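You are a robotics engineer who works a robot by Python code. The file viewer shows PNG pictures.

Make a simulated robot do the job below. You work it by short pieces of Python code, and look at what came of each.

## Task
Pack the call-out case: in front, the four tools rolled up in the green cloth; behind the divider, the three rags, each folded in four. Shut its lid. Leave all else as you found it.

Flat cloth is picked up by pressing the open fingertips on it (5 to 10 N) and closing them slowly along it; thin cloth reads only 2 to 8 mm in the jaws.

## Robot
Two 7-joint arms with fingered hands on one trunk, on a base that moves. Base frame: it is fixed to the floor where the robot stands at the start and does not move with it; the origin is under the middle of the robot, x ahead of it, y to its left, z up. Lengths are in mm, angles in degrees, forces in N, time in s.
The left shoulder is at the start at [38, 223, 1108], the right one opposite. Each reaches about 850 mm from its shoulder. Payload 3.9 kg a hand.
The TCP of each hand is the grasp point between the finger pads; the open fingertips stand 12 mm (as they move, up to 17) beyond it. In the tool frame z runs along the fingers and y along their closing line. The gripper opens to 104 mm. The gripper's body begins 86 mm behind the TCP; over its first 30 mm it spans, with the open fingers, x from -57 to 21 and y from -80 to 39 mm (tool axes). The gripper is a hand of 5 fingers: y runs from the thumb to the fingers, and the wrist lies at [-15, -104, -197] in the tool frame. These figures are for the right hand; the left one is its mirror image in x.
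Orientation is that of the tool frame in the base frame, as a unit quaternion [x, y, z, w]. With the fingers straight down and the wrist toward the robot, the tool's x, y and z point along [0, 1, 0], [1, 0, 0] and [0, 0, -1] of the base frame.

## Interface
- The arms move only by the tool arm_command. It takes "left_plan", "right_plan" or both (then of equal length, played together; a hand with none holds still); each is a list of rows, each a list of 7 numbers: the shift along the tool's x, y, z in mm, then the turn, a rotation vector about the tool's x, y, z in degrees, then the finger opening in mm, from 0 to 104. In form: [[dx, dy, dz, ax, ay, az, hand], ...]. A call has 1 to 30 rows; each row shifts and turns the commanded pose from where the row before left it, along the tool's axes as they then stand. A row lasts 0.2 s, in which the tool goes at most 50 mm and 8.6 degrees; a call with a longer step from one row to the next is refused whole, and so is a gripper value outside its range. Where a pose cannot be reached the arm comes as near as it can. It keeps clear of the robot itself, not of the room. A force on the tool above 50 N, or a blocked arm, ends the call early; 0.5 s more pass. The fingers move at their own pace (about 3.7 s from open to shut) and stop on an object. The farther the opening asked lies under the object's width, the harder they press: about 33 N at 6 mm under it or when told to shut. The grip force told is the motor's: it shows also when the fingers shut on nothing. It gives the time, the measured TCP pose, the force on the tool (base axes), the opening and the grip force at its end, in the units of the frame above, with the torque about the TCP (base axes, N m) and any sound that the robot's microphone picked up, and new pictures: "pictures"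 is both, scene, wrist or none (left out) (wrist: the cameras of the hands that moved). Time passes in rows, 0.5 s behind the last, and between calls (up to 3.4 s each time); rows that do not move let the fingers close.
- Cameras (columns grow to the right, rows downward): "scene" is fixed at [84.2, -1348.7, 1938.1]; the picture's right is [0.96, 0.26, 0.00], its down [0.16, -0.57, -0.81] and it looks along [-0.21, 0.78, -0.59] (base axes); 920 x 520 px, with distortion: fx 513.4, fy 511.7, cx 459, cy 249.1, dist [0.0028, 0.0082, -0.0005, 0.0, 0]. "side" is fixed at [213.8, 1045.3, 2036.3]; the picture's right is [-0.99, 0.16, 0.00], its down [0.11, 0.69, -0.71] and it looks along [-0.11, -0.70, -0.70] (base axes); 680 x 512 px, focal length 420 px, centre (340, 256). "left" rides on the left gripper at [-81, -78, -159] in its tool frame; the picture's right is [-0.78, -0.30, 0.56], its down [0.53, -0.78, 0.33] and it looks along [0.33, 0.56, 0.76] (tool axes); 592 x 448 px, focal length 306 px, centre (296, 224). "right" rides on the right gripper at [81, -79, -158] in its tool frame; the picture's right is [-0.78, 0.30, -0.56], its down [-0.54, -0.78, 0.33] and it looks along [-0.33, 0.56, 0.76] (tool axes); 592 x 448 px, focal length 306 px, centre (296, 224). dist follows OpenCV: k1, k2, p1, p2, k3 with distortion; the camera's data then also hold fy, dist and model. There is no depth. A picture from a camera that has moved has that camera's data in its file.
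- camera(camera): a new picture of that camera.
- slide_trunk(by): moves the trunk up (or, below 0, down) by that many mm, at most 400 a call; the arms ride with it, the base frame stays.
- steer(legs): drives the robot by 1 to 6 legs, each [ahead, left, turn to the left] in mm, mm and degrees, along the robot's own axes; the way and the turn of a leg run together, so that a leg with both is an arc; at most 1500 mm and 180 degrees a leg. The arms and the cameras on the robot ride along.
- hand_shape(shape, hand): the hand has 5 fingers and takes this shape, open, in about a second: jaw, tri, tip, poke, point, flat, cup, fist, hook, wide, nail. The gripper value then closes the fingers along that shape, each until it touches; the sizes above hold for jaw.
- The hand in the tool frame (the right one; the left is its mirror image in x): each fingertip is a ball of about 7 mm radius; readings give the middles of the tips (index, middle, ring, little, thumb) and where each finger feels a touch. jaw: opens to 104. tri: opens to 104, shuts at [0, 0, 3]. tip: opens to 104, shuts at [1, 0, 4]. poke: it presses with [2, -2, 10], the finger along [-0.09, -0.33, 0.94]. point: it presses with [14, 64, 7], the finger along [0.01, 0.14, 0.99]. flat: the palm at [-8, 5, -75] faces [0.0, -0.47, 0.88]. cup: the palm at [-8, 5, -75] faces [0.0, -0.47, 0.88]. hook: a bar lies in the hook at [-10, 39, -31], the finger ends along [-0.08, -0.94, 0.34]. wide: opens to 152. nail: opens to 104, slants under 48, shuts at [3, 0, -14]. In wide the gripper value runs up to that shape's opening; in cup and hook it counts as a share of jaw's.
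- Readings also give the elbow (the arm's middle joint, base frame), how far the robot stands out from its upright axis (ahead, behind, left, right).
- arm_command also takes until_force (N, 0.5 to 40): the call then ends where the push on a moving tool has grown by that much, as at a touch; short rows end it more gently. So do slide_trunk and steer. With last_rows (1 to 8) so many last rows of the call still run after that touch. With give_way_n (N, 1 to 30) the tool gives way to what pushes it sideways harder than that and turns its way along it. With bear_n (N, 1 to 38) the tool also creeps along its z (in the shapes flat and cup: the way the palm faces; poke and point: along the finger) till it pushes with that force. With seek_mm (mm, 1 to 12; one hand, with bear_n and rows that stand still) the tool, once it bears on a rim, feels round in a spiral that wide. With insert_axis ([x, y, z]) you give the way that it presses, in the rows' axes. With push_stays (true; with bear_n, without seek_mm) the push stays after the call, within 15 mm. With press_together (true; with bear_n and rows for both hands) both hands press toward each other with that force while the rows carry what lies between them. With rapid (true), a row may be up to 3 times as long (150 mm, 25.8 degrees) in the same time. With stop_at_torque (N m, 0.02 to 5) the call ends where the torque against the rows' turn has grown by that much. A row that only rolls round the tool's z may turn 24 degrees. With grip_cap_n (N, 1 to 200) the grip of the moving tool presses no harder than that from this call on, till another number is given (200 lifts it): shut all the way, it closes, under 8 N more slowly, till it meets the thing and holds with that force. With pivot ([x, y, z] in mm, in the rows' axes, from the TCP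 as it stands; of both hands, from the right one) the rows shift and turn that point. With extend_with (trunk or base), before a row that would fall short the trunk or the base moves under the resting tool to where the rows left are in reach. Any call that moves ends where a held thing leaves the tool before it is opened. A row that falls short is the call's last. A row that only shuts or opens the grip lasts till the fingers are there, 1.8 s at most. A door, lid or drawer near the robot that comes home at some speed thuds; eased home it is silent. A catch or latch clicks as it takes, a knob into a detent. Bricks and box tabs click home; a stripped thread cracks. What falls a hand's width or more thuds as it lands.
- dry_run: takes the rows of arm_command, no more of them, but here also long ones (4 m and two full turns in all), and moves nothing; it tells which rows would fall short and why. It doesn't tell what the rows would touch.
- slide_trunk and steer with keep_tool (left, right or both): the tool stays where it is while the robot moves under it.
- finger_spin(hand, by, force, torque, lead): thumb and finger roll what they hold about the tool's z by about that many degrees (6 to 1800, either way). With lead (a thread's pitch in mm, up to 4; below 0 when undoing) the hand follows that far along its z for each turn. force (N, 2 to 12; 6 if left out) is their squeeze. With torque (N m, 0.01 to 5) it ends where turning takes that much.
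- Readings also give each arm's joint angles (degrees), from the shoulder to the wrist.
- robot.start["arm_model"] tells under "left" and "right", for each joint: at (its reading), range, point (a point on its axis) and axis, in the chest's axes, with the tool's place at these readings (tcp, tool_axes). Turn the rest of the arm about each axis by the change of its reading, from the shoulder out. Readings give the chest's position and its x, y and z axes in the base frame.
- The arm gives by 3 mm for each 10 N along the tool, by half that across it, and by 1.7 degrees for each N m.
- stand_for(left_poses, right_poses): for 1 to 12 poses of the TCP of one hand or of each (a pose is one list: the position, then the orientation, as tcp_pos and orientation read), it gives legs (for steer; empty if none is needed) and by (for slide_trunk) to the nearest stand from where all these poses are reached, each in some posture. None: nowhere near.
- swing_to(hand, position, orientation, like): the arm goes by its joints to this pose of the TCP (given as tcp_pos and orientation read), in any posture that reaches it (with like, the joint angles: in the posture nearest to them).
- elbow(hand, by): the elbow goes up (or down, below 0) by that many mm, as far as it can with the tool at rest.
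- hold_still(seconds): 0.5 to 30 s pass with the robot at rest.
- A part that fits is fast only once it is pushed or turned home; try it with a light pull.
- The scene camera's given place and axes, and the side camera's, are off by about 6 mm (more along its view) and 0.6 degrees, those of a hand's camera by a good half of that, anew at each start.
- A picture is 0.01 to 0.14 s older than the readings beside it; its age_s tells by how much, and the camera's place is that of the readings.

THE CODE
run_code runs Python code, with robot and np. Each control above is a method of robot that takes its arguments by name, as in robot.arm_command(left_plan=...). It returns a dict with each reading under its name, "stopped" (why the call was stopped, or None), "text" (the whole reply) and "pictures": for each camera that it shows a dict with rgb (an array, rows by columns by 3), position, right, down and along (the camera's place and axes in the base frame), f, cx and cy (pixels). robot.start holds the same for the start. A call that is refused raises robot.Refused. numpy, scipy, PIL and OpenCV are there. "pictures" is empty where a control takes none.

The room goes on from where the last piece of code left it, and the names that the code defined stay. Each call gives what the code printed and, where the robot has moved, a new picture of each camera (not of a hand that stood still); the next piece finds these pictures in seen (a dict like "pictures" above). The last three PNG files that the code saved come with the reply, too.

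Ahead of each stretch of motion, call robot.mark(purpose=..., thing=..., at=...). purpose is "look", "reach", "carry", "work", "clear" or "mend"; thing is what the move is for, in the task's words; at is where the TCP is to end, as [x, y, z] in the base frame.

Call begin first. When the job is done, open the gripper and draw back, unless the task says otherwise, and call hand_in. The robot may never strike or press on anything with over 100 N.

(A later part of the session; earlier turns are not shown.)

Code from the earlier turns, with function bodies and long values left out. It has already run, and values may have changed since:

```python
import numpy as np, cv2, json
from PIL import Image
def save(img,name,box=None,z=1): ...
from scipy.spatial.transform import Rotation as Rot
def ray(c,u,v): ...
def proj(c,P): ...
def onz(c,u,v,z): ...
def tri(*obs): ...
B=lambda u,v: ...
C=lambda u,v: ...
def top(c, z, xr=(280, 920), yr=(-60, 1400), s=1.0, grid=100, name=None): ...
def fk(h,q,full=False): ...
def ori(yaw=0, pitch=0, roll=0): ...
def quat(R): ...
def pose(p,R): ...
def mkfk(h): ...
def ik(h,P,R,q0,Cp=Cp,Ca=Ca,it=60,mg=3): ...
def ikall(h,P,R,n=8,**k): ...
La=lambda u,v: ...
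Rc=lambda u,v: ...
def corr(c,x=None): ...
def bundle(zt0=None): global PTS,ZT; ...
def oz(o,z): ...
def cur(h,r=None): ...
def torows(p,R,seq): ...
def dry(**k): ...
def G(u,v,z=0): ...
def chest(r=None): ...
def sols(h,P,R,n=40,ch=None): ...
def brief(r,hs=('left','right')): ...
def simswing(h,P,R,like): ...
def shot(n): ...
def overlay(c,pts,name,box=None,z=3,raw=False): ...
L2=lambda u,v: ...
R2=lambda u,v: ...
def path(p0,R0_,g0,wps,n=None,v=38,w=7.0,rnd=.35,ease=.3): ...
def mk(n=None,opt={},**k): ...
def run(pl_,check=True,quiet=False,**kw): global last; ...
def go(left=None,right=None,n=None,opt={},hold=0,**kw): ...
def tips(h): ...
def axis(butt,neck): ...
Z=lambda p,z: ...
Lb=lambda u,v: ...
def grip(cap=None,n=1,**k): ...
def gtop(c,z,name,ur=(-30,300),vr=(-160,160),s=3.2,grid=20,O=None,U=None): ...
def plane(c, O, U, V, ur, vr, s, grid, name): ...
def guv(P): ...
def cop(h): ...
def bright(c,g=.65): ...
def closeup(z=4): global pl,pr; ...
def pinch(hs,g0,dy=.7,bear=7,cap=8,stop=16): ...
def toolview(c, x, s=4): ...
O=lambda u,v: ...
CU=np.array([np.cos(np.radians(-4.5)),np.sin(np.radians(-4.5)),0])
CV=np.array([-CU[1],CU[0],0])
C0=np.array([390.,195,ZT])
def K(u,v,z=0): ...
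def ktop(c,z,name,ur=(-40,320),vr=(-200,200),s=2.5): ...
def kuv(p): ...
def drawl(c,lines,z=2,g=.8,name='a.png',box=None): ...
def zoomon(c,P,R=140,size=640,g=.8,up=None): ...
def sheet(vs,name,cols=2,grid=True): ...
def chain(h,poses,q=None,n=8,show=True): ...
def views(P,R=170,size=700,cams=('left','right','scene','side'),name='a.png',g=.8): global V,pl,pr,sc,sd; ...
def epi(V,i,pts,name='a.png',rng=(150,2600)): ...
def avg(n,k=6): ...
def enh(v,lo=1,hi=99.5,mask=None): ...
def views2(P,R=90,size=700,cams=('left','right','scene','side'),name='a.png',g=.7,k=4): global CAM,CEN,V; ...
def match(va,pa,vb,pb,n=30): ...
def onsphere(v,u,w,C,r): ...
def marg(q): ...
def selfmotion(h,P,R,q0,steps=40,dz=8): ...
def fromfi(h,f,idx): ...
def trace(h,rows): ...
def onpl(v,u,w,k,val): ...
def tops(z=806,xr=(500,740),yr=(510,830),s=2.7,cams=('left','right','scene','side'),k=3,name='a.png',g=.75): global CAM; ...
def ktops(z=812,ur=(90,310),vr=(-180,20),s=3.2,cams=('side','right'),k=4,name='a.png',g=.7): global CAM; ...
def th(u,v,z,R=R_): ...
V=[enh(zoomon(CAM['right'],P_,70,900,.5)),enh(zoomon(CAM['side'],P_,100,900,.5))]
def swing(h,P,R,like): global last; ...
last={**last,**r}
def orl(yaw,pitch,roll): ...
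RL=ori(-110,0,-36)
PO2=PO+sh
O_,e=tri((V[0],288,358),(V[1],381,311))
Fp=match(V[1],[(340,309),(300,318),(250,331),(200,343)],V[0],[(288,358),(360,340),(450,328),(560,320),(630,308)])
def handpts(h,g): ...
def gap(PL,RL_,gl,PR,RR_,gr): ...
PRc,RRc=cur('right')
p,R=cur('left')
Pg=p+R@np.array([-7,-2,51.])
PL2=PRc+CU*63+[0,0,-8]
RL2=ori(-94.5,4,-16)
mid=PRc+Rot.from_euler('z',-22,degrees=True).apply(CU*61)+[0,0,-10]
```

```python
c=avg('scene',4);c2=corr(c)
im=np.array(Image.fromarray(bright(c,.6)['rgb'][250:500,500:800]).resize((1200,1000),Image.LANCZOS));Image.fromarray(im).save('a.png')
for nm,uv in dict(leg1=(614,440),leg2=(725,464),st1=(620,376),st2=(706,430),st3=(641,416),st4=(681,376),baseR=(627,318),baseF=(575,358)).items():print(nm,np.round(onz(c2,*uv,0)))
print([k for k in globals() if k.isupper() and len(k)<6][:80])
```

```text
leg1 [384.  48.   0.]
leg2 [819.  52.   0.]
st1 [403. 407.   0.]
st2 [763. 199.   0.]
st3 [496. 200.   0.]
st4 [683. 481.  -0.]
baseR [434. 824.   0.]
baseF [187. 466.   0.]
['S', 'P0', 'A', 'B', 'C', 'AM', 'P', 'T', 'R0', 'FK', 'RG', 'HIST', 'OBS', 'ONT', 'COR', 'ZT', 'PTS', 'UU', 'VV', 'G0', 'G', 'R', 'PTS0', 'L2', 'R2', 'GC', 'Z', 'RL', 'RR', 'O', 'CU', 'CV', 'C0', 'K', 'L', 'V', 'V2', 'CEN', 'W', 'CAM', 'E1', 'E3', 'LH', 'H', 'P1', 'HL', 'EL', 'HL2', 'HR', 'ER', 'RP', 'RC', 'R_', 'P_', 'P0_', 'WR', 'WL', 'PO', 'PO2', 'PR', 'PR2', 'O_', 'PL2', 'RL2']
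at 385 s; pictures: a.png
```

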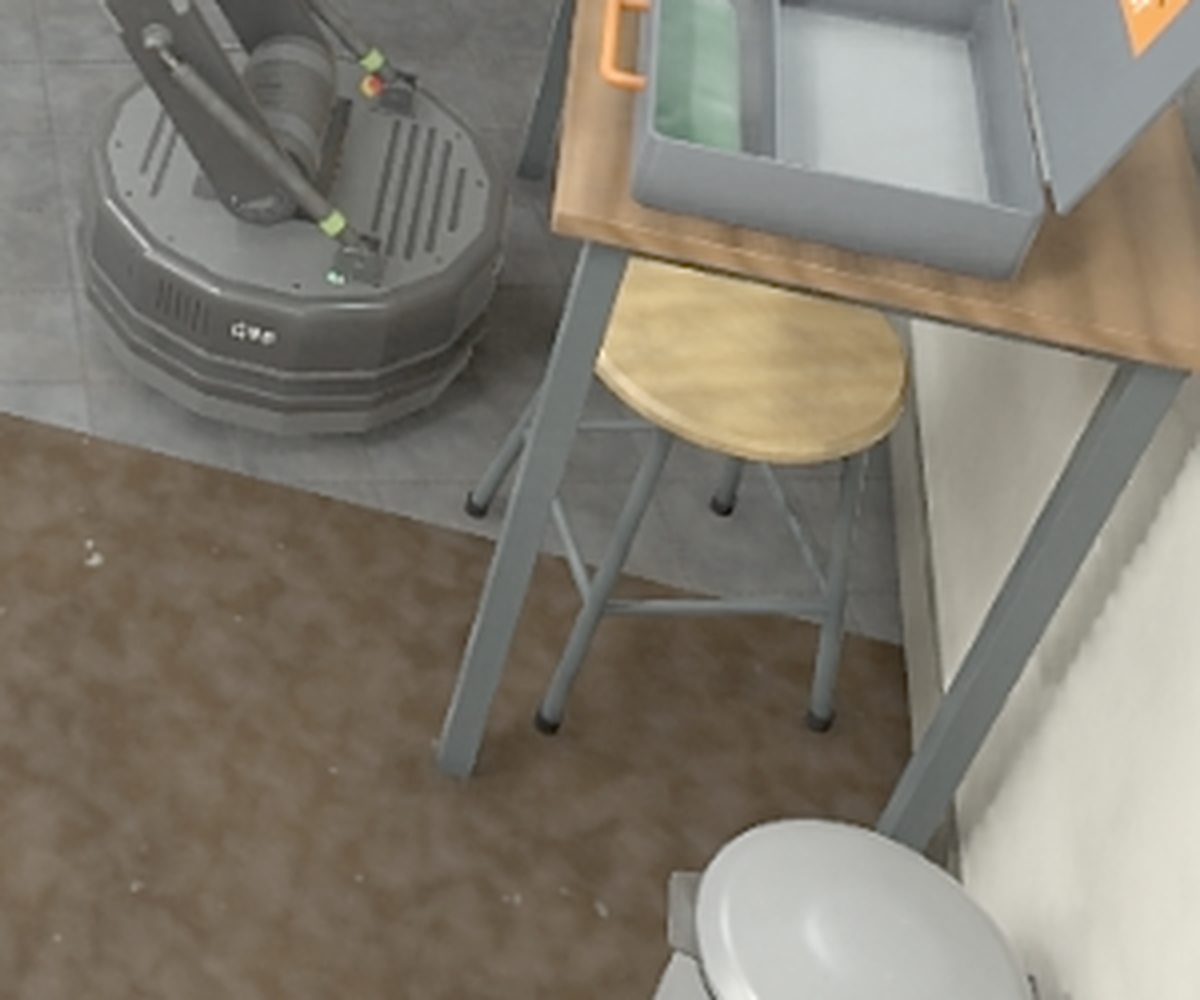

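```python
def chainat(h,poses,xy,q=None,n=8,p0=None):
    global last
    sv=dict(last);d=np.r_[np.array(xy)-np.array(last['robot x, y, heading'][:2]),0]
    last['chest position']=(np.array(last['chest position'])+d).tolist();last[h+'_tcp_pos']=(np.array(last[h+'_tcp_pos'])+d).tolist()
    try:return chain(h,poses,q=q,n=n)
    finally:last=sv
def pair(u,v,z,pt=0,sp=61.5,rr=-9,rl=-12,dz=-7):
    return (K(u+sp,v,z+dz),ori(-94.5,pt+3,rl),0),(K(u,v,z),ori(85.5,-pt,rr),0)
path_=[(150,-40,150,0),(150,-30,112,0),(150,25,100,4),(150,80,70,8),(150,116,36,10)]
chainat('left',[pair(*x)[0][:2] for x in path_],(105,240));chainat('right',[pair(*x)[1][:2] for x in path_],(105,240))
for x in path_:
    a,b=pair(*x);print(gap(a[0],a[1],0,b[0],b[1],0))
def casegap(h,P,R,g):
    a=handpts(h,g);A=np.array(P)+a[:,:3]@R.T;d=A-C0;u=d@CU;v=d@CV;z=d[:,2];r=a[:,3]
    def wall(x,top):return np.where(z<top,x,np.hypot(x,z-top))-r
    lid=((296+(z-77)*.268)-u)*.966-r
    return dict(back=wall(288-u,77).min().round(),div=wall(u-113,50).min().round(),left=wall(174-v,77).min().round(),right=wall(v+155,77).min().round(),lid=lid[z>77].min().round(),floor=(z-4-r).min().round())
a,b=pair(*path_[-1]);print(casegap('left',a[0],a[1],0),casegap('right',b[0],b[1],0));print(casegap('left',a[0],a[1],22),casegap('right',b[0],b[1],22))
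```

```text
left [598. 139. 943.] q [74.0, 8.0, -80.0, 54.0, 111.0, -67.0, -51.0] err 0.1 elbow [ 452.  465. 1154.] wrist [ 662.  248. 1127.]
left [598. 148. 905.] q [70.0, 8.0, -81.0, 51.0, 110.0, -66.0, -55.0] err 0.0 elbow [ 446.  465. 1136.] wrist [ 663.  258. 1089.]
left [603. 203. 893.] q [67.0, 17.0, -78.0, 55.0, 113.0, -67.0, -62.0] err 0.1 elbow [ 436.  513. 1121.] wrist [ 668.  325. 1069.]
left [607. 258. 863.] q [62.0, 22.0, -74.0, 53.0, 117.0, -69.0, -73.0] err 0.1 elbow [ 421.  543. 1102.] wrist [ 673.  392. 1029.]
left [610. 294. 829.] q [59.0, 22.0, -72.0, 45.0, 120.0, -72.0, -83.0] err 0.1 elbow [ 412.  546. 1087.] wrist [677. 434. 990.]
right [536. 143. 950.] q [58.0, 38.0, -65.0, 103.0, 81.0, -63.0, -38.0] err 0.0 elbow [ 317. -188. 1109.] wrist [ 512.   41. 1147.]
right [537. 153. 912.] q [55.0, 36.0, -67.0, 100.0, 78.0, -60.0, -40.0] err 0.0 elbow [ 314. -178. 1092.] wrist [ 513.   51. 1109.]
right [541. 208. 900.] q [57.0, 26.0, -71.0, 96.0, 70.0, -62.0, -32.0] err 0.1 elbow [ 346. -129. 1086.] wrist [ 518.  119. 1104.]
right [546. 263. 870.] q [58.0, 15.0, -76.0, 87.0, 64.0, -63.0, -28.0] err 0.1 elbow [ 367.  -71. 1076.] wrist [ 524.  189. 1080.]
right [549. 299. 836.] q [57.0, 7.0, -78.0, 78.0, 60.0, -61.0, -28.0] err 0.1 elbow [ 372.  -28. 1066.] wrist [ 527.  232. 1048.]
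(np.float64(6.6), [-1.0, -28.0, -47.0], [-44.0, 27.0, -32.0])
(np.float64(6.6), [-1.0, -28.0, -47.0], [-44.0, 27.0, -32.0])
(np.float64(6.7), [-1.0, -28.0, -47.0], [-44.0, 27.0, -32.0])
(np.float64(6.8), [-1.0, -28.0, -47.0], [-44.0, 27.0, -32.0])
(np.float64(6.8), [-1.0, -28.0, -47.0], [-44.0, 27.0, -32.0])
{'back': np.float64(11.0), 'div': np.float64(84.0), 'left': np.float64(0.0), 'right': np.float64(240.0), 'lid': np.float64(15.0), 'floor': np.float64(11.0)} {'back': np.float64(89.0), 'div': np.float64(16.0), 'left': np.float64(13.0), 'right': np.float64(219.0), 'lid': np.float64(96.0), 'floor': np.float64(18.0)}
{'back': np.float64(11.0), 'div': np.float64(84.0), 'left': np.float64(-2.0), 'right': np.float64(233.0), 'lid': np.float64(15.0), 'floor': np.float64(9.0)} {'back': np.float64(89.0), 'div': np.float64(16.0), 'left': np.float64(8.0), 'right': np.float64(219.0), 'lid': np.float64(95.0), 'floor': np.float64(16.0)}
at 385 s; pictures: none, as the robot has not moved
```

```python
def steer(legs,**kw):
    global last
    r=robot.steer(legs=legs,**kw);last={**last,**r};brief(last,['left','right']);print(r['robot x, y, heading'],r['chest position']);return r
robot.mark(purpose='carry',thing='teal rag folded in four',at=[452,304,1019])
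r=steer([[-44,-250,0],[52,-186,0]])
print(r['stopped'])
```

```text
t 389.0 stopped None
left [ 509.6  303.7 1011. ] z [-0.28, -0.04, -0.96] y [-0.07, -1.0, 0.07] F [-2.8, -1.7, 0.3] w 0.0 gf 9.9 q [75.0, 42.0, -78.0, 94.0, 117.0, -70.0, -41.0]
right [ 448.3  308.1 1018.7] z [0.11, -0.01, -0.99] y [0.07, 1.0, -0.0] F [2.7, 1.4, -0.5] w 0.0 gf 10.1 q [66.0, 17.0, -70.0, 112.0, 68.0, -73.0, -4.0]
   left joints allow a turn about the tool's z of [130.0, -110.0]
   left_mean force [-2.86, -2.09, 0.36]
   right_mean force [2.4, 1.68, -0.77]
[99.5, 240.2, -4.3] [75.6, 244.2, 1245.3]
None
at 389 s; pictures: scene, right, left, side
```

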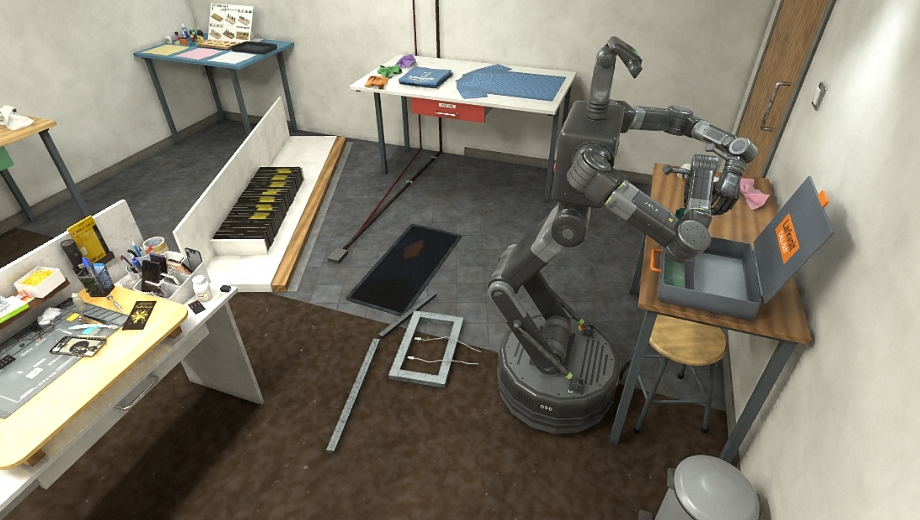

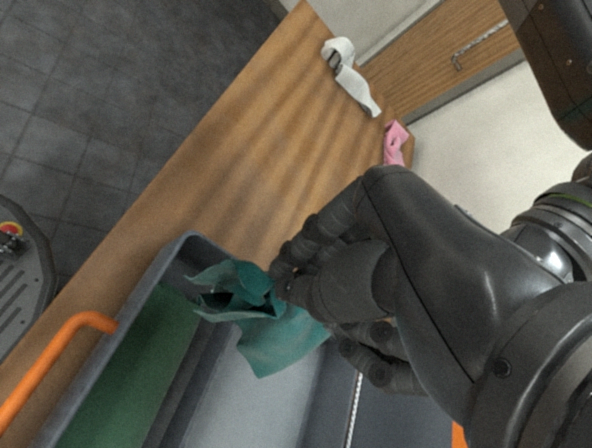

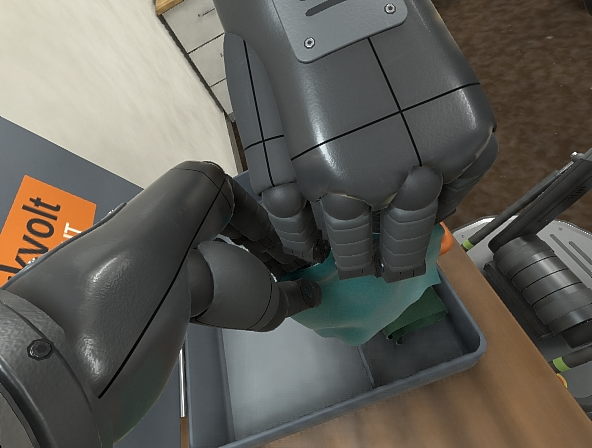

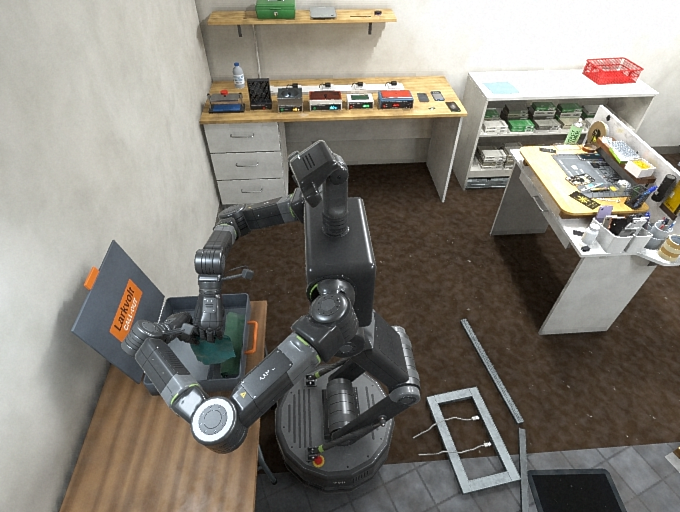

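```python
def pair(u,v,z,pt=0,sp=62,rr=-13,rl=-9.5,dz=-7):
    return (K(u+sp,v,z+dz),ori(-94.5,pt+3,rl),0),(K(u,v,z),ori(85.5,-pt,rr),0)
def both(ws,**kw):
    L_=[];R2_=[]
    for w in ws:
        a,b=pair(*w[:-1]);L_.append(a+(w[-1],));R2_.append(b+(w[-1],))
    return go(left=L_,right=R2_,**kw)
print(kuv(cur('right')[0]),kuv(cur('left')[0]))
robot.mark(purpose='carry',thing='teal rag folded in four',at=K(152,-45,140).tolist())
r=both([(130,20,195,0,4),(152,-45,140,0,4)],hold=2)
views2(K(185,-45,110),R=200,size=640,k=4)
```

```text
[ 49.2 117.3 218.7] [110.7 117.7 211. ]
t 391.6 stopped None
left [599.  132.6 933. ] z [-0.17, -0.04, -0.98] y [-0.08, -1.0, 0.05] F [-2.3, -1.3, 0.6] w 0.0 gf 10.0 q [73.0, 7.0, -80.0, 52.0, 109.0, -65.0, -52.0]
right [537.9 138.1 939.7] z [0.22, -0.01, -0.98] y [0.07, 1.0, 0.0] F [1.9, 1.3, -1.0] w 0.0 gf 10.2 q [56.0, 40.0, -65.0, 105.0, 77.0, -60.0, -39.0]
   left joints allow a turn about the tool's z of [20.0, -110.0]
   left_mean force [-1.85, -1.59, 0.48]
   right_mean force [1.75, 1.25, -1.34]
   right joints allow a turn about the tool's z of [140.0, -170.0]
at 392 s; pictures: scene, right, left, side, a.png
```

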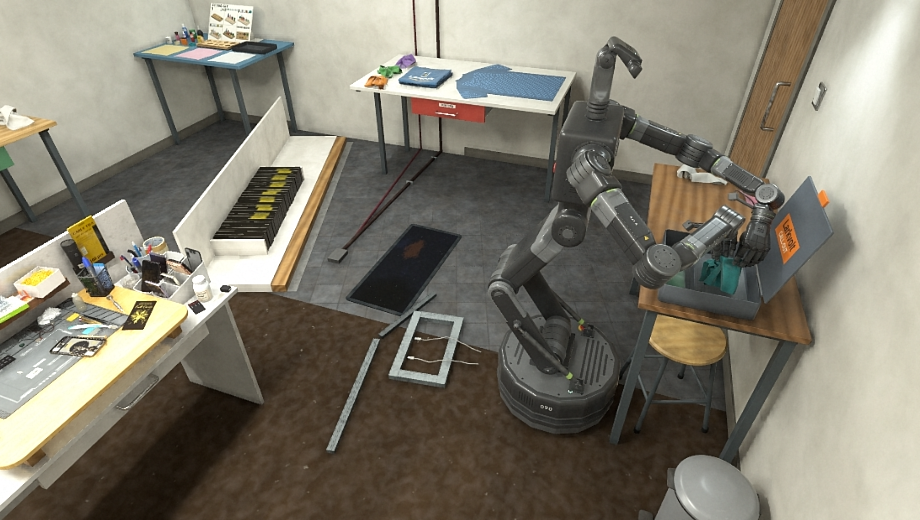

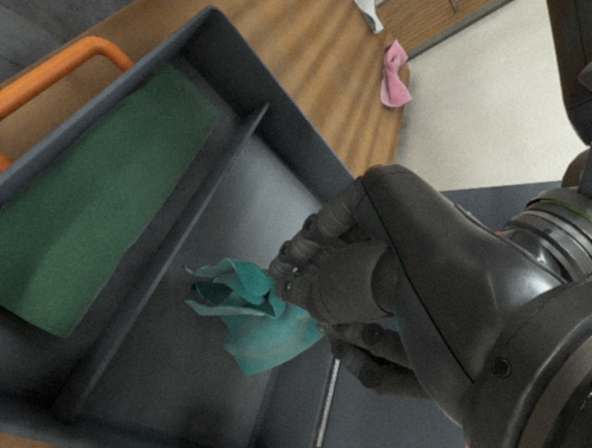

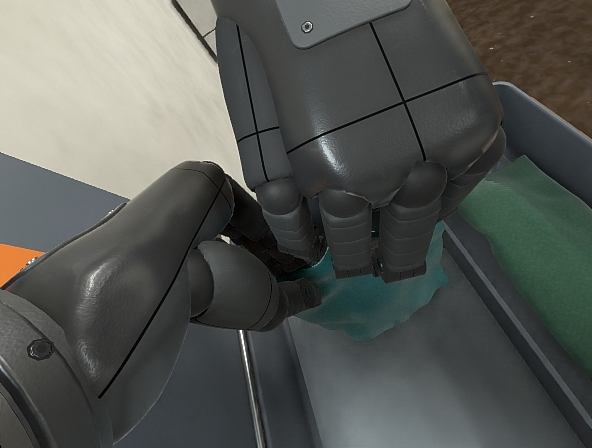

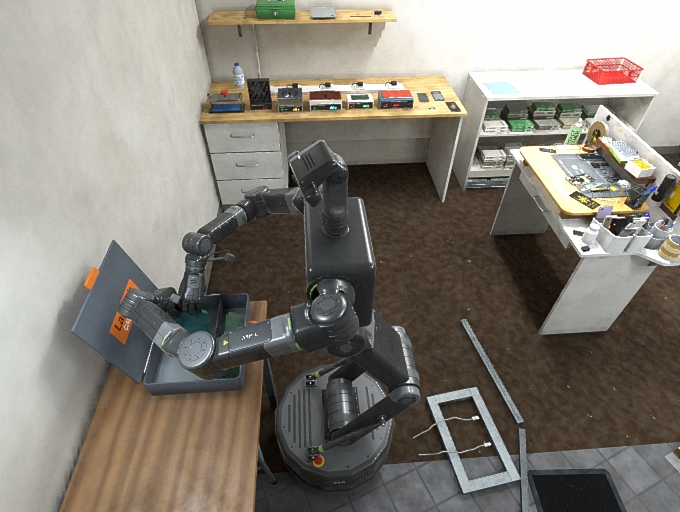

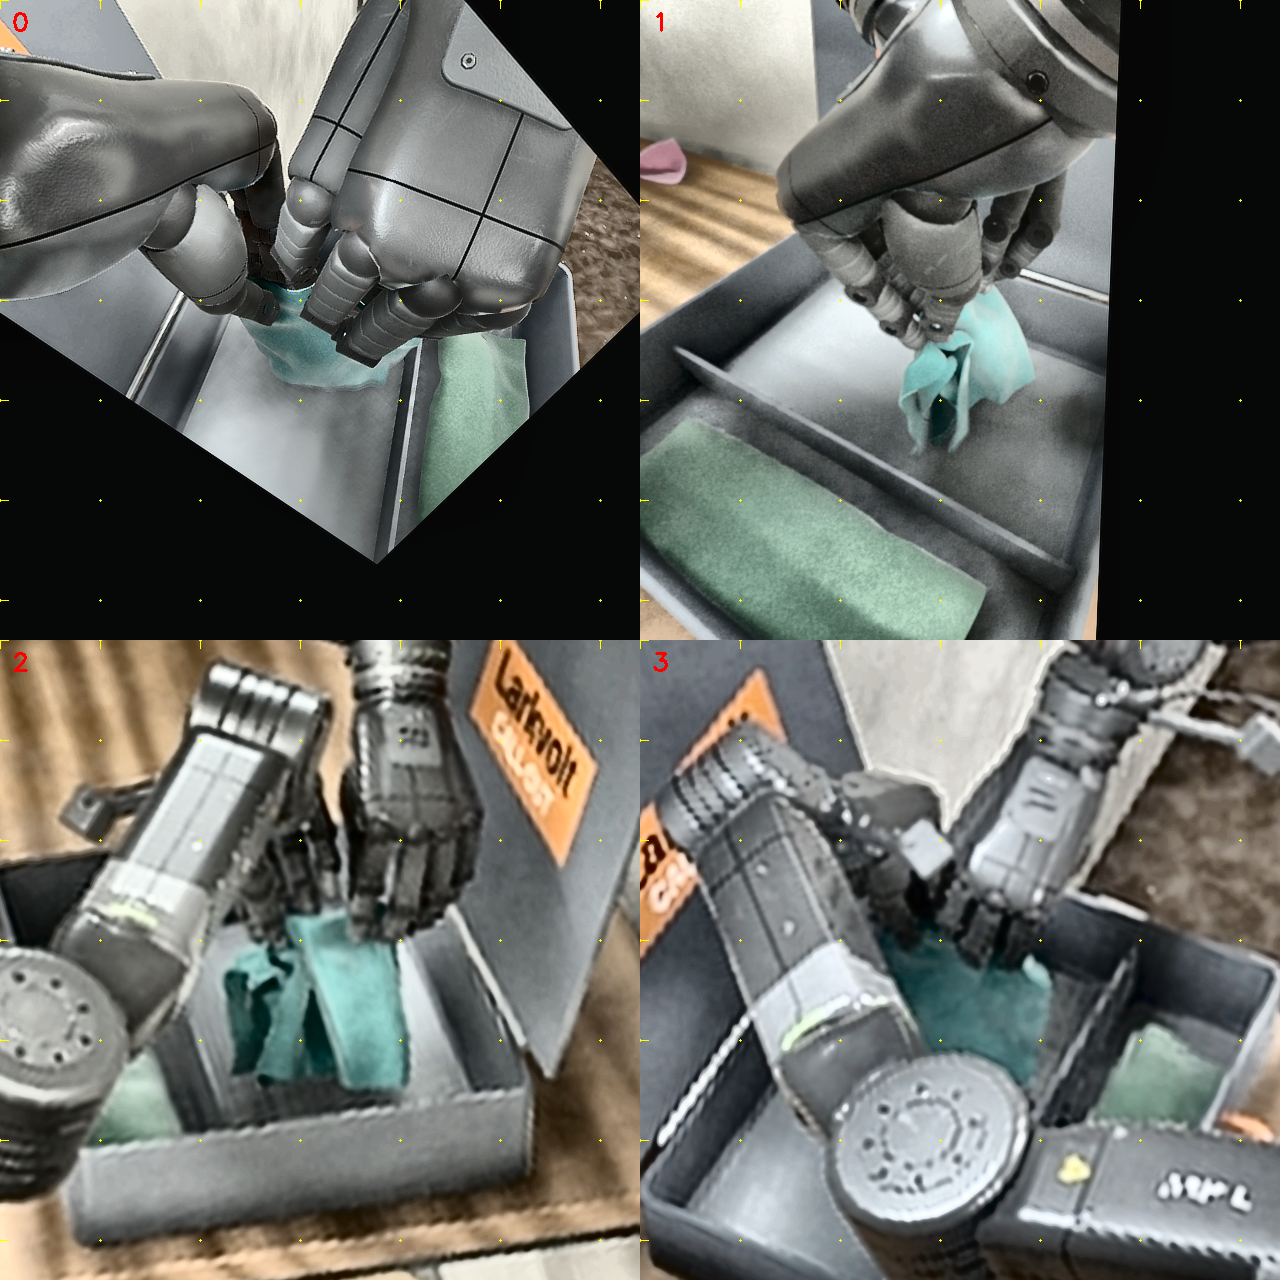

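```python
a,b=pair(152,104,36,3);print(casegap('left',a[0],a[1],0),casegap('right',b[0],b[1],24))
robot.mark(purpose='carry',thing='teal rag folded in four',at=K(152,104,36).tolist())
r=both([(152,-25,110,0,2.5),(152,25,96,1,3),(152,72,68,2,3.5),(152,104,36,3,3.5)])
views2(K(175,60,25),R=110,size=640,k=4)
```

```text
{'back': np.float64(10.0), 'div': np.float64(86.0), 'left': np.float64(20.0), 'right': np.float64(225.0), 'lid': np.float64(18.0), 'floor': np.float64(12.0)} {'back': np.float64(89.0), 'div': np.float64(17.0), 'left': np.float64(24.0), 'right': np.float64(186.0), 'lid': np.float64(99.0), 'floor': np.float64(18.0)}
t 395.1 stopped None
left [612.2 283.2 828.4] z [-0.17, -0.09, -0.98] y [-0.08, -0.99, 0.11] F [-2.9, -1.8, 1.3] w 0.0 gf 10.5 q [62.0, 21.0, -78.0, 49.0, 115.0, -67.0, -76.0]
right [550.9 287.7 836.4] z [0.23, -0.07, -0.97] y [0.08, 1.0, -0.06] F [2.4, 1.7, -1.4] w 0.0 gf 10.4 q [53.0, 14.0, -76.0, 84.0, 58.0, -54.0, -30.0]
   left joints allow a turn about the tool's z of [20.0, -40.0]
   right joints allow a turn about the tool's z of [100.0, -100.0]
at 395 s; pictures: scene, right, left, side, a.png
```

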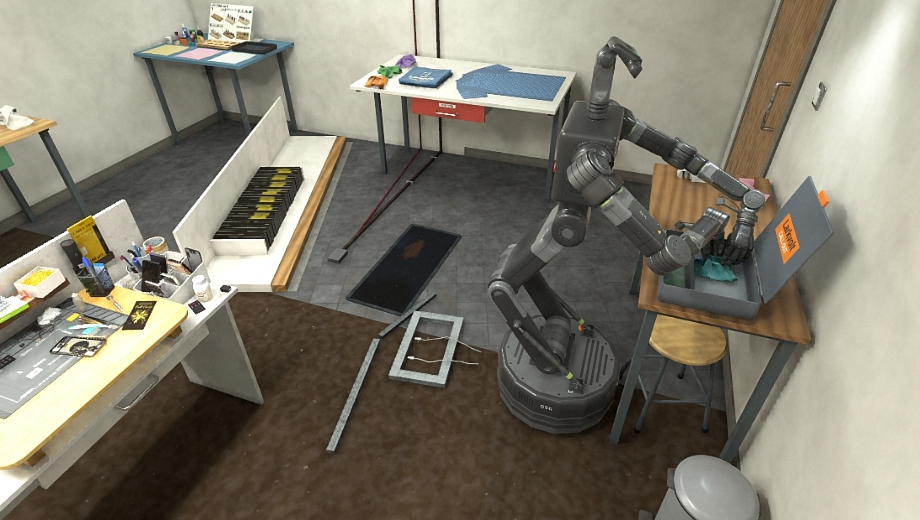

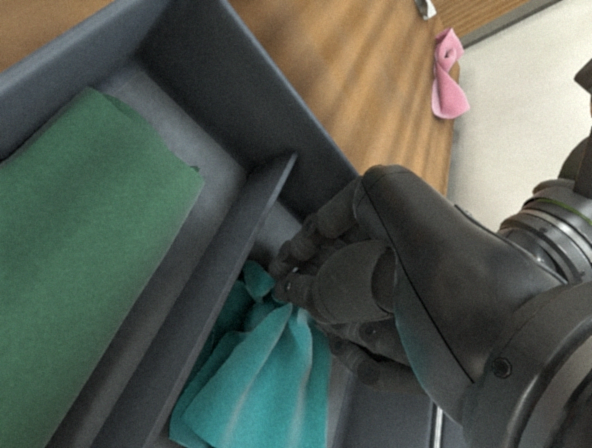

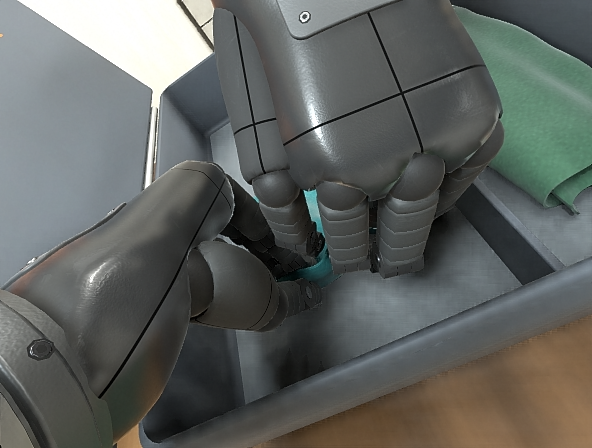

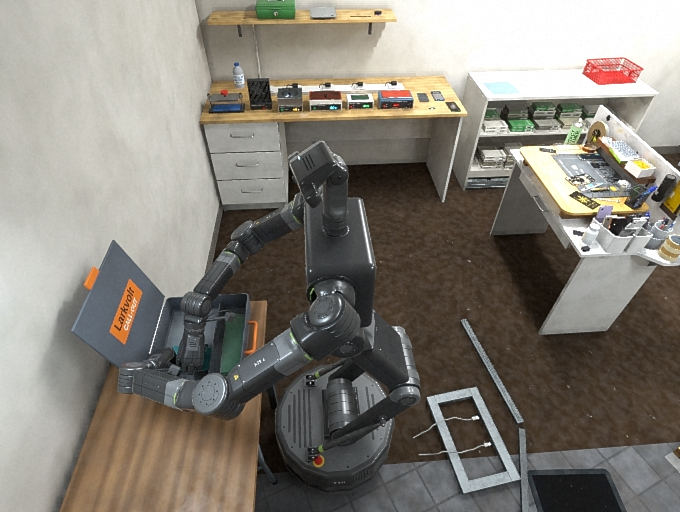

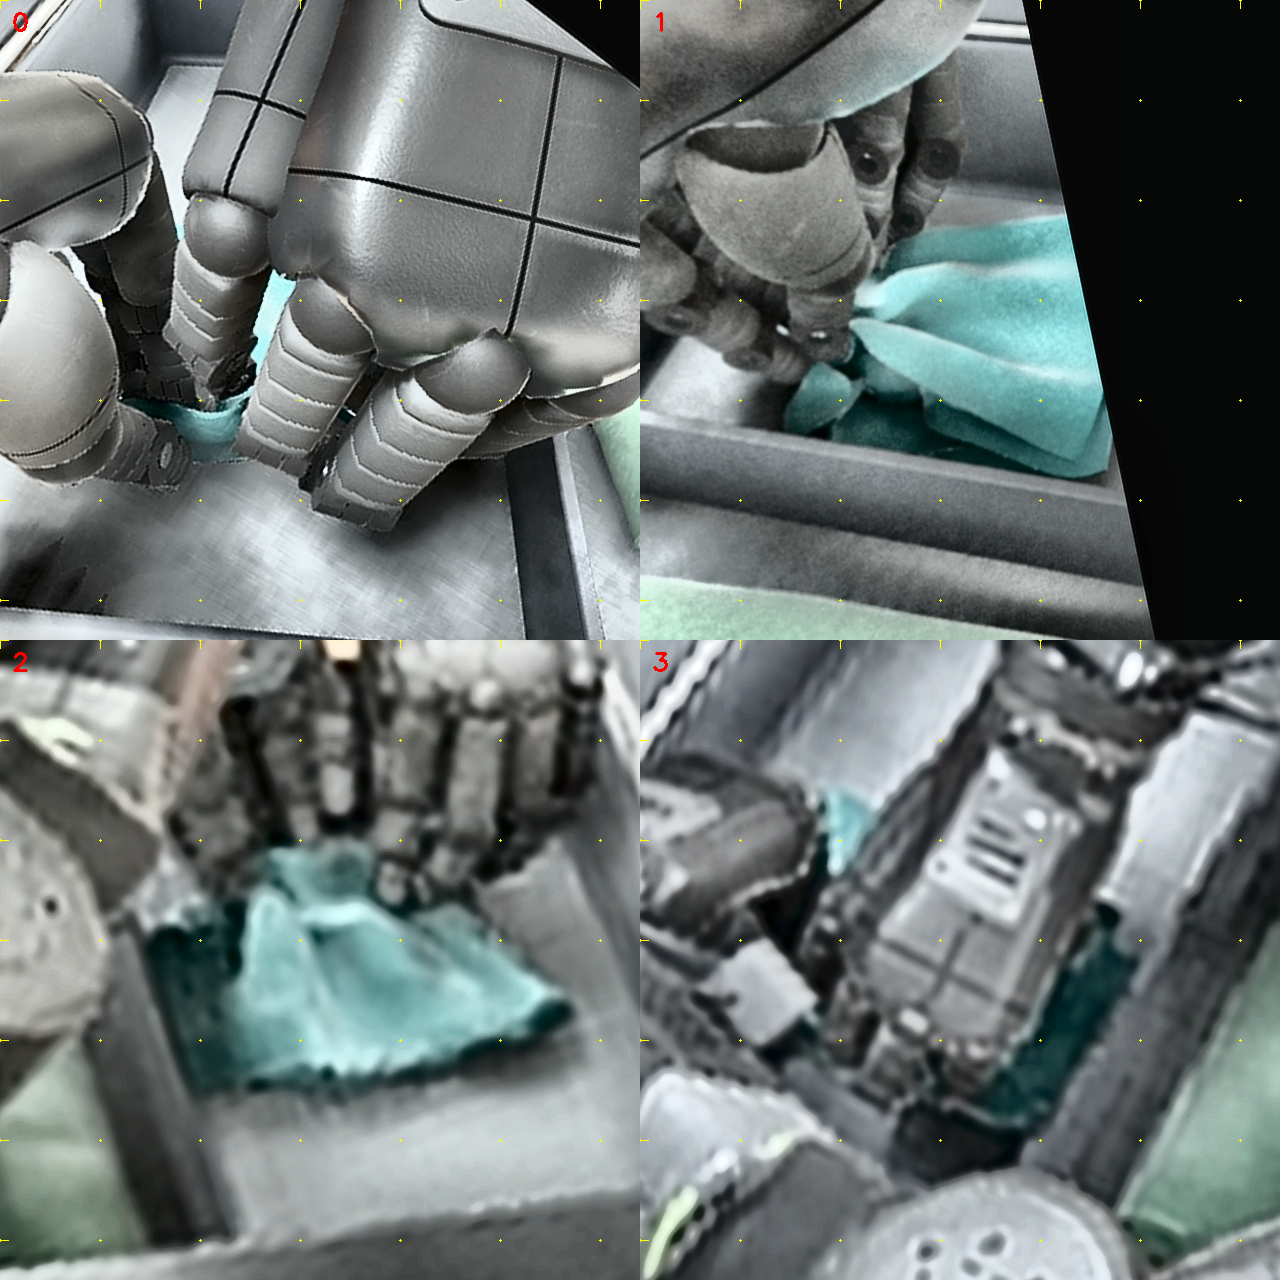

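```python
pL,RLc=cur('left');pR,RRc=cur('right')
print(gap(pL,RLc,0,pR,RRc,24),gap(pL,RLc,0,pR+[-4,0,25],RRc,24))
robot.mark(purpose='clear',thing='teal rag',at=K(110,60,150).tolist())
r=go(right=[(pR-CU*2+[0,0,2],RRc,24)],n=3,hold=1,quiet=True)
r=go(right=[(K(144,106,70),RRc,28),(K(110,70,150),ori(85.5,0,-16),44)],opt=dict(v=20,w=4))
views2(K(175,60,20),R=105,size=640,k=4)
```

```text
(np.float64(6.9), [-2.0, -28.0, -53.0], [-44.0, 34.0, -32.0]) (np.float64(9.6), [-3.0, -28.0, -65.0], [-44.0, 28.0, -24.0])
t 399.6 stopped None
right [505.5 255.6 949.7] z [0.27, -0.02, -0.96] y [0.08, 1.0, 0.0] F [-0.2, 0.4, -0.1] w 42.8 gf 0.0 q [57.0, 25.0, -70.0, 110.0, 58.0, -64.0, -19.0]
   right joints allow a turn about the tool's z of [120.0, -180.0]
at 400 s; pictures: scene, right, side, a.png
```

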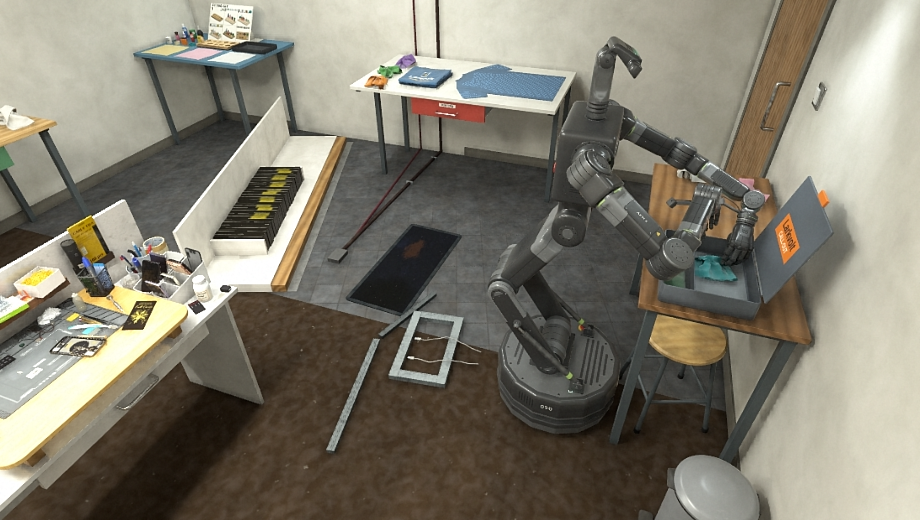

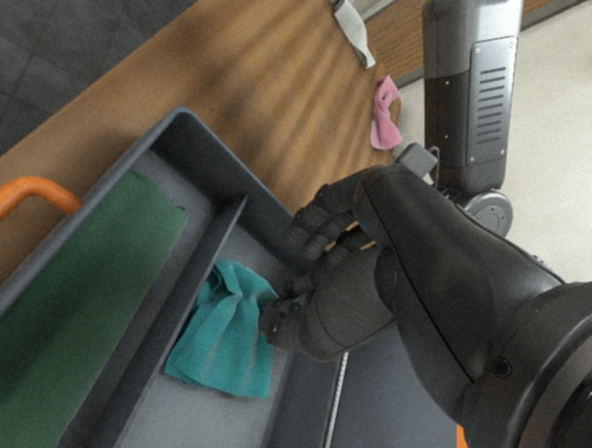

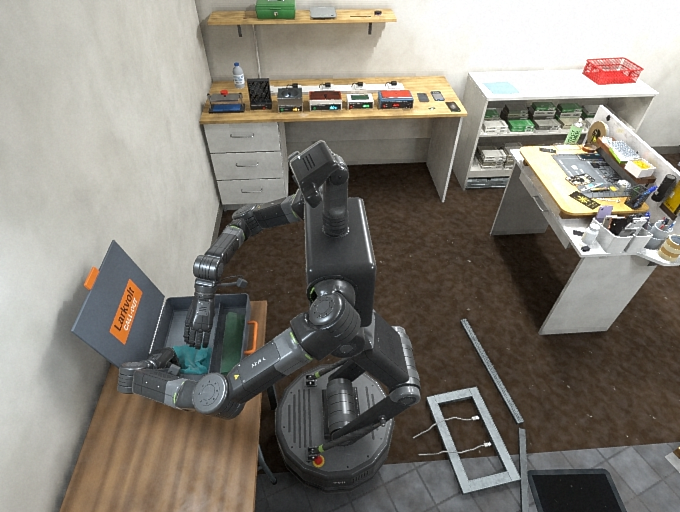

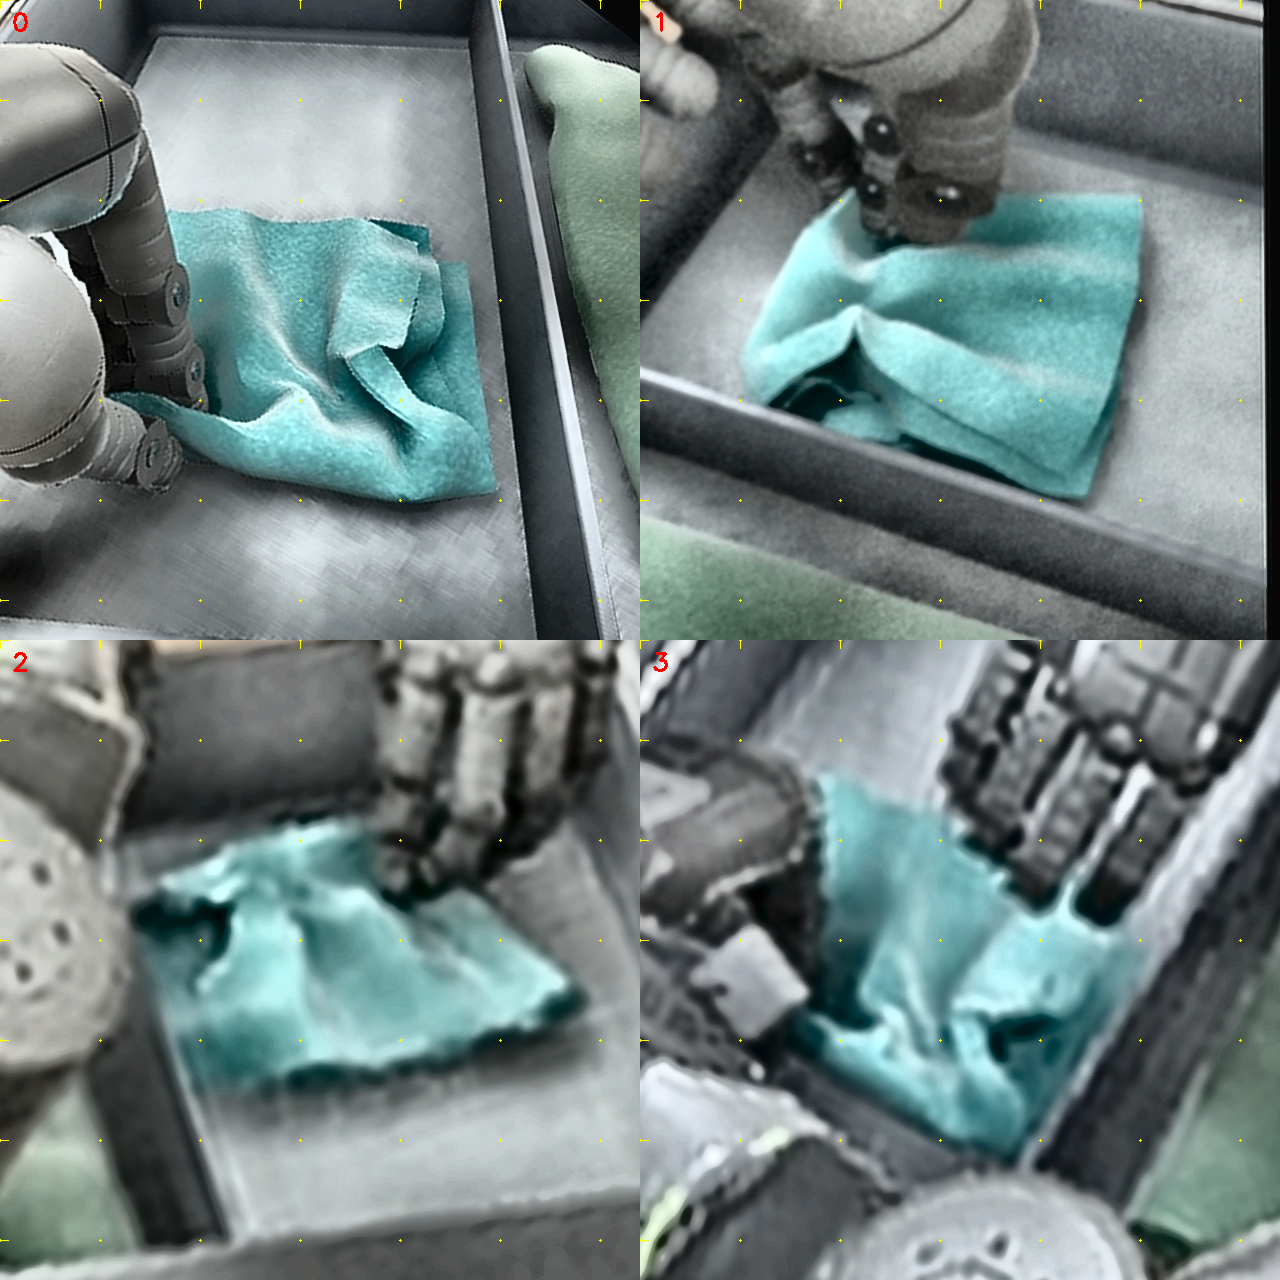

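```python
Rn=ori(-94.5,0,9);Pn=K(236,118,22)
print(casegap('left',Pn,Rn,0),casegap('left',Pn+[0,0,2],Rn,22),gap(Pn,Rn,22,*cur('right'),44))
robot.mark(purpose='work',thing='teal rag, smoothed',at=Pn.tolist())
r=go(left=[(Pn,Rn,0)],opt=dict(v=8,w=4),until_force=6)
ktops(ur=(100,300),vr=(-30,180),s=3,cams=('left','right'))
```

```text
{'back': np.float64(3.0), 'div': np.float64(95.0), 'left': np.float64(11.0), 'right': np.float64(236.0), 'lid': np.float64(14.0), 'floor': np.float64(5.0)} {'back': np.float64(3.0), 'div': np.float64(97.0), 'left': np.float64(8.0), 'right': np.float64(229.0), 'lid': np.float64(15.0), 'floor': np.float64(7.0)} (np.float64(58.5), [-81.0, -79.0, -158.0], [-28.0, 40.0, -32.0])
t 401.4 stopped None
left [634.6 293.7 822.9] z [0.16, -0.02, -0.99] y [-0.08, -1.0, 0.01] F [-1.7, -1.2, 1.8] w 0.0 gf 10.2 q [61.0, 29.0, -81.0, 67.0, 100.0, -49.0, -70.0]
   left joints allow a turn about the tool's z of [60.0, -20.0]
at 401 s; pictures: scene, left, side, a.png
```

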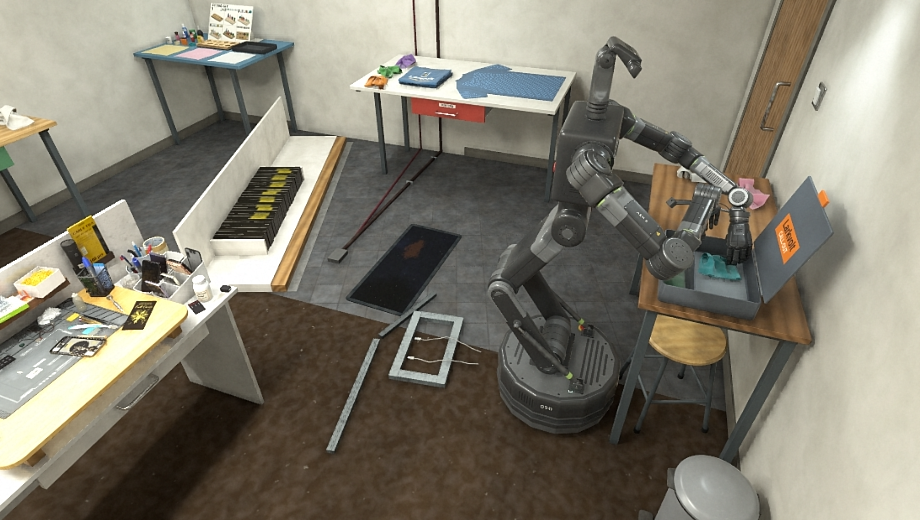

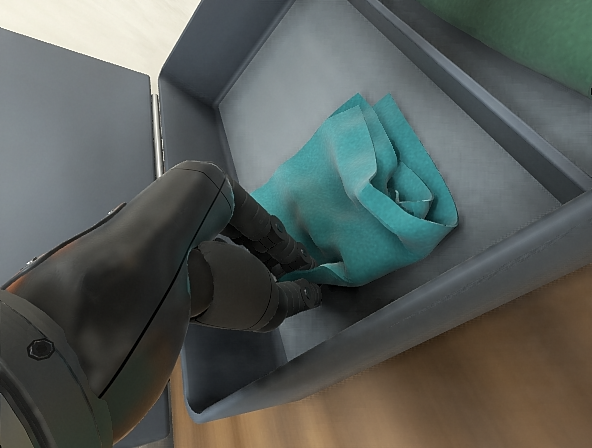

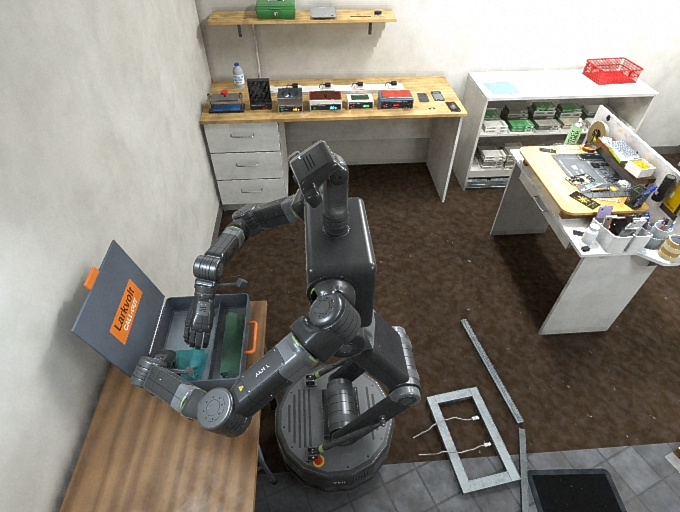

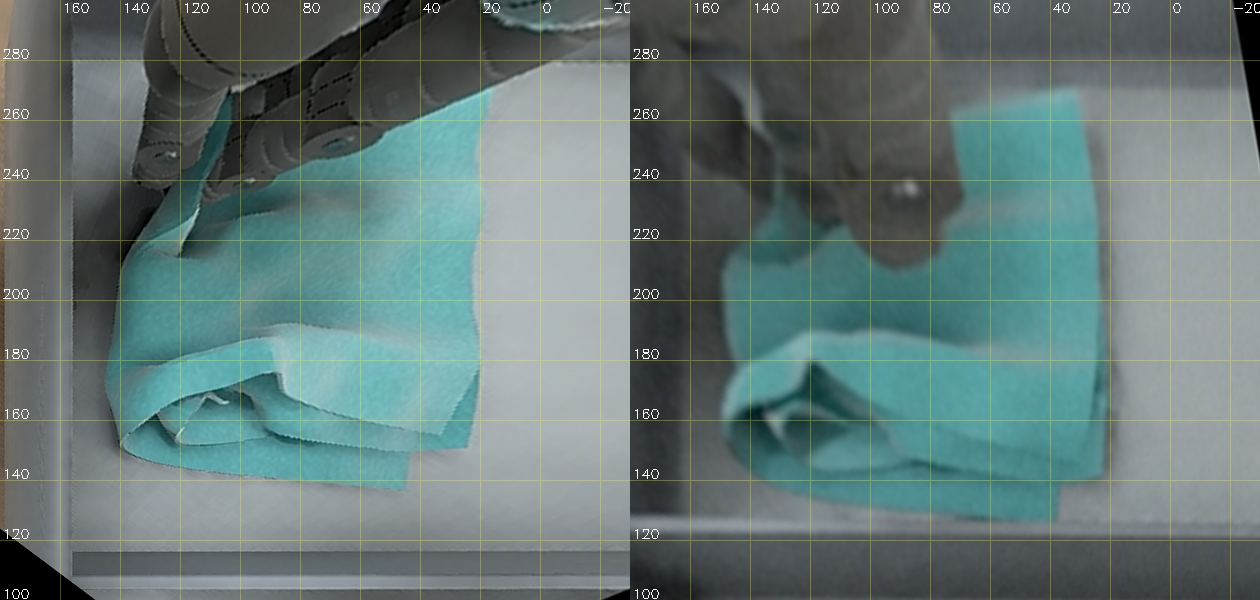

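```python
pL,RLc=cur('left')
robot.mark(purpose='clear',thing='teal rag',at=K(200,200,170).tolist())
r=go(left=[(pL-CU*2+[0,0,3],RLc,22)],n=3,hold=1,quiet=True)
r=go(left=[(K(228,122,62),RLc,26),(K(215,140,125),ori(-90,0,6),36),(K(200,215,170),ori(-80,5,0),46)],opt=dict(v=22,w=4))
ktops(ur=(100,300),vr=(-30,180),s=3,cams=('left','right'),name='b.png')
views2(K(195,85,20),R=100,size=640,k=4)
```

```text
t 406.2 stopped None
left [606.4 394.2 969.9] z [0.01, -0.08, -1.0] y [0.18, -0.98, 0.08] F [-0.4, -0.7, -0.3] w 44.8 gf 0.0 q [70.0, 52.0, -76.0, 88.0, 109.0, -57.0, -50.0]
   left joints allow a turn about the tool's z of [130.0, -200.0]
at 406 s; pictures: scene, left, side, b.png, a.png
```

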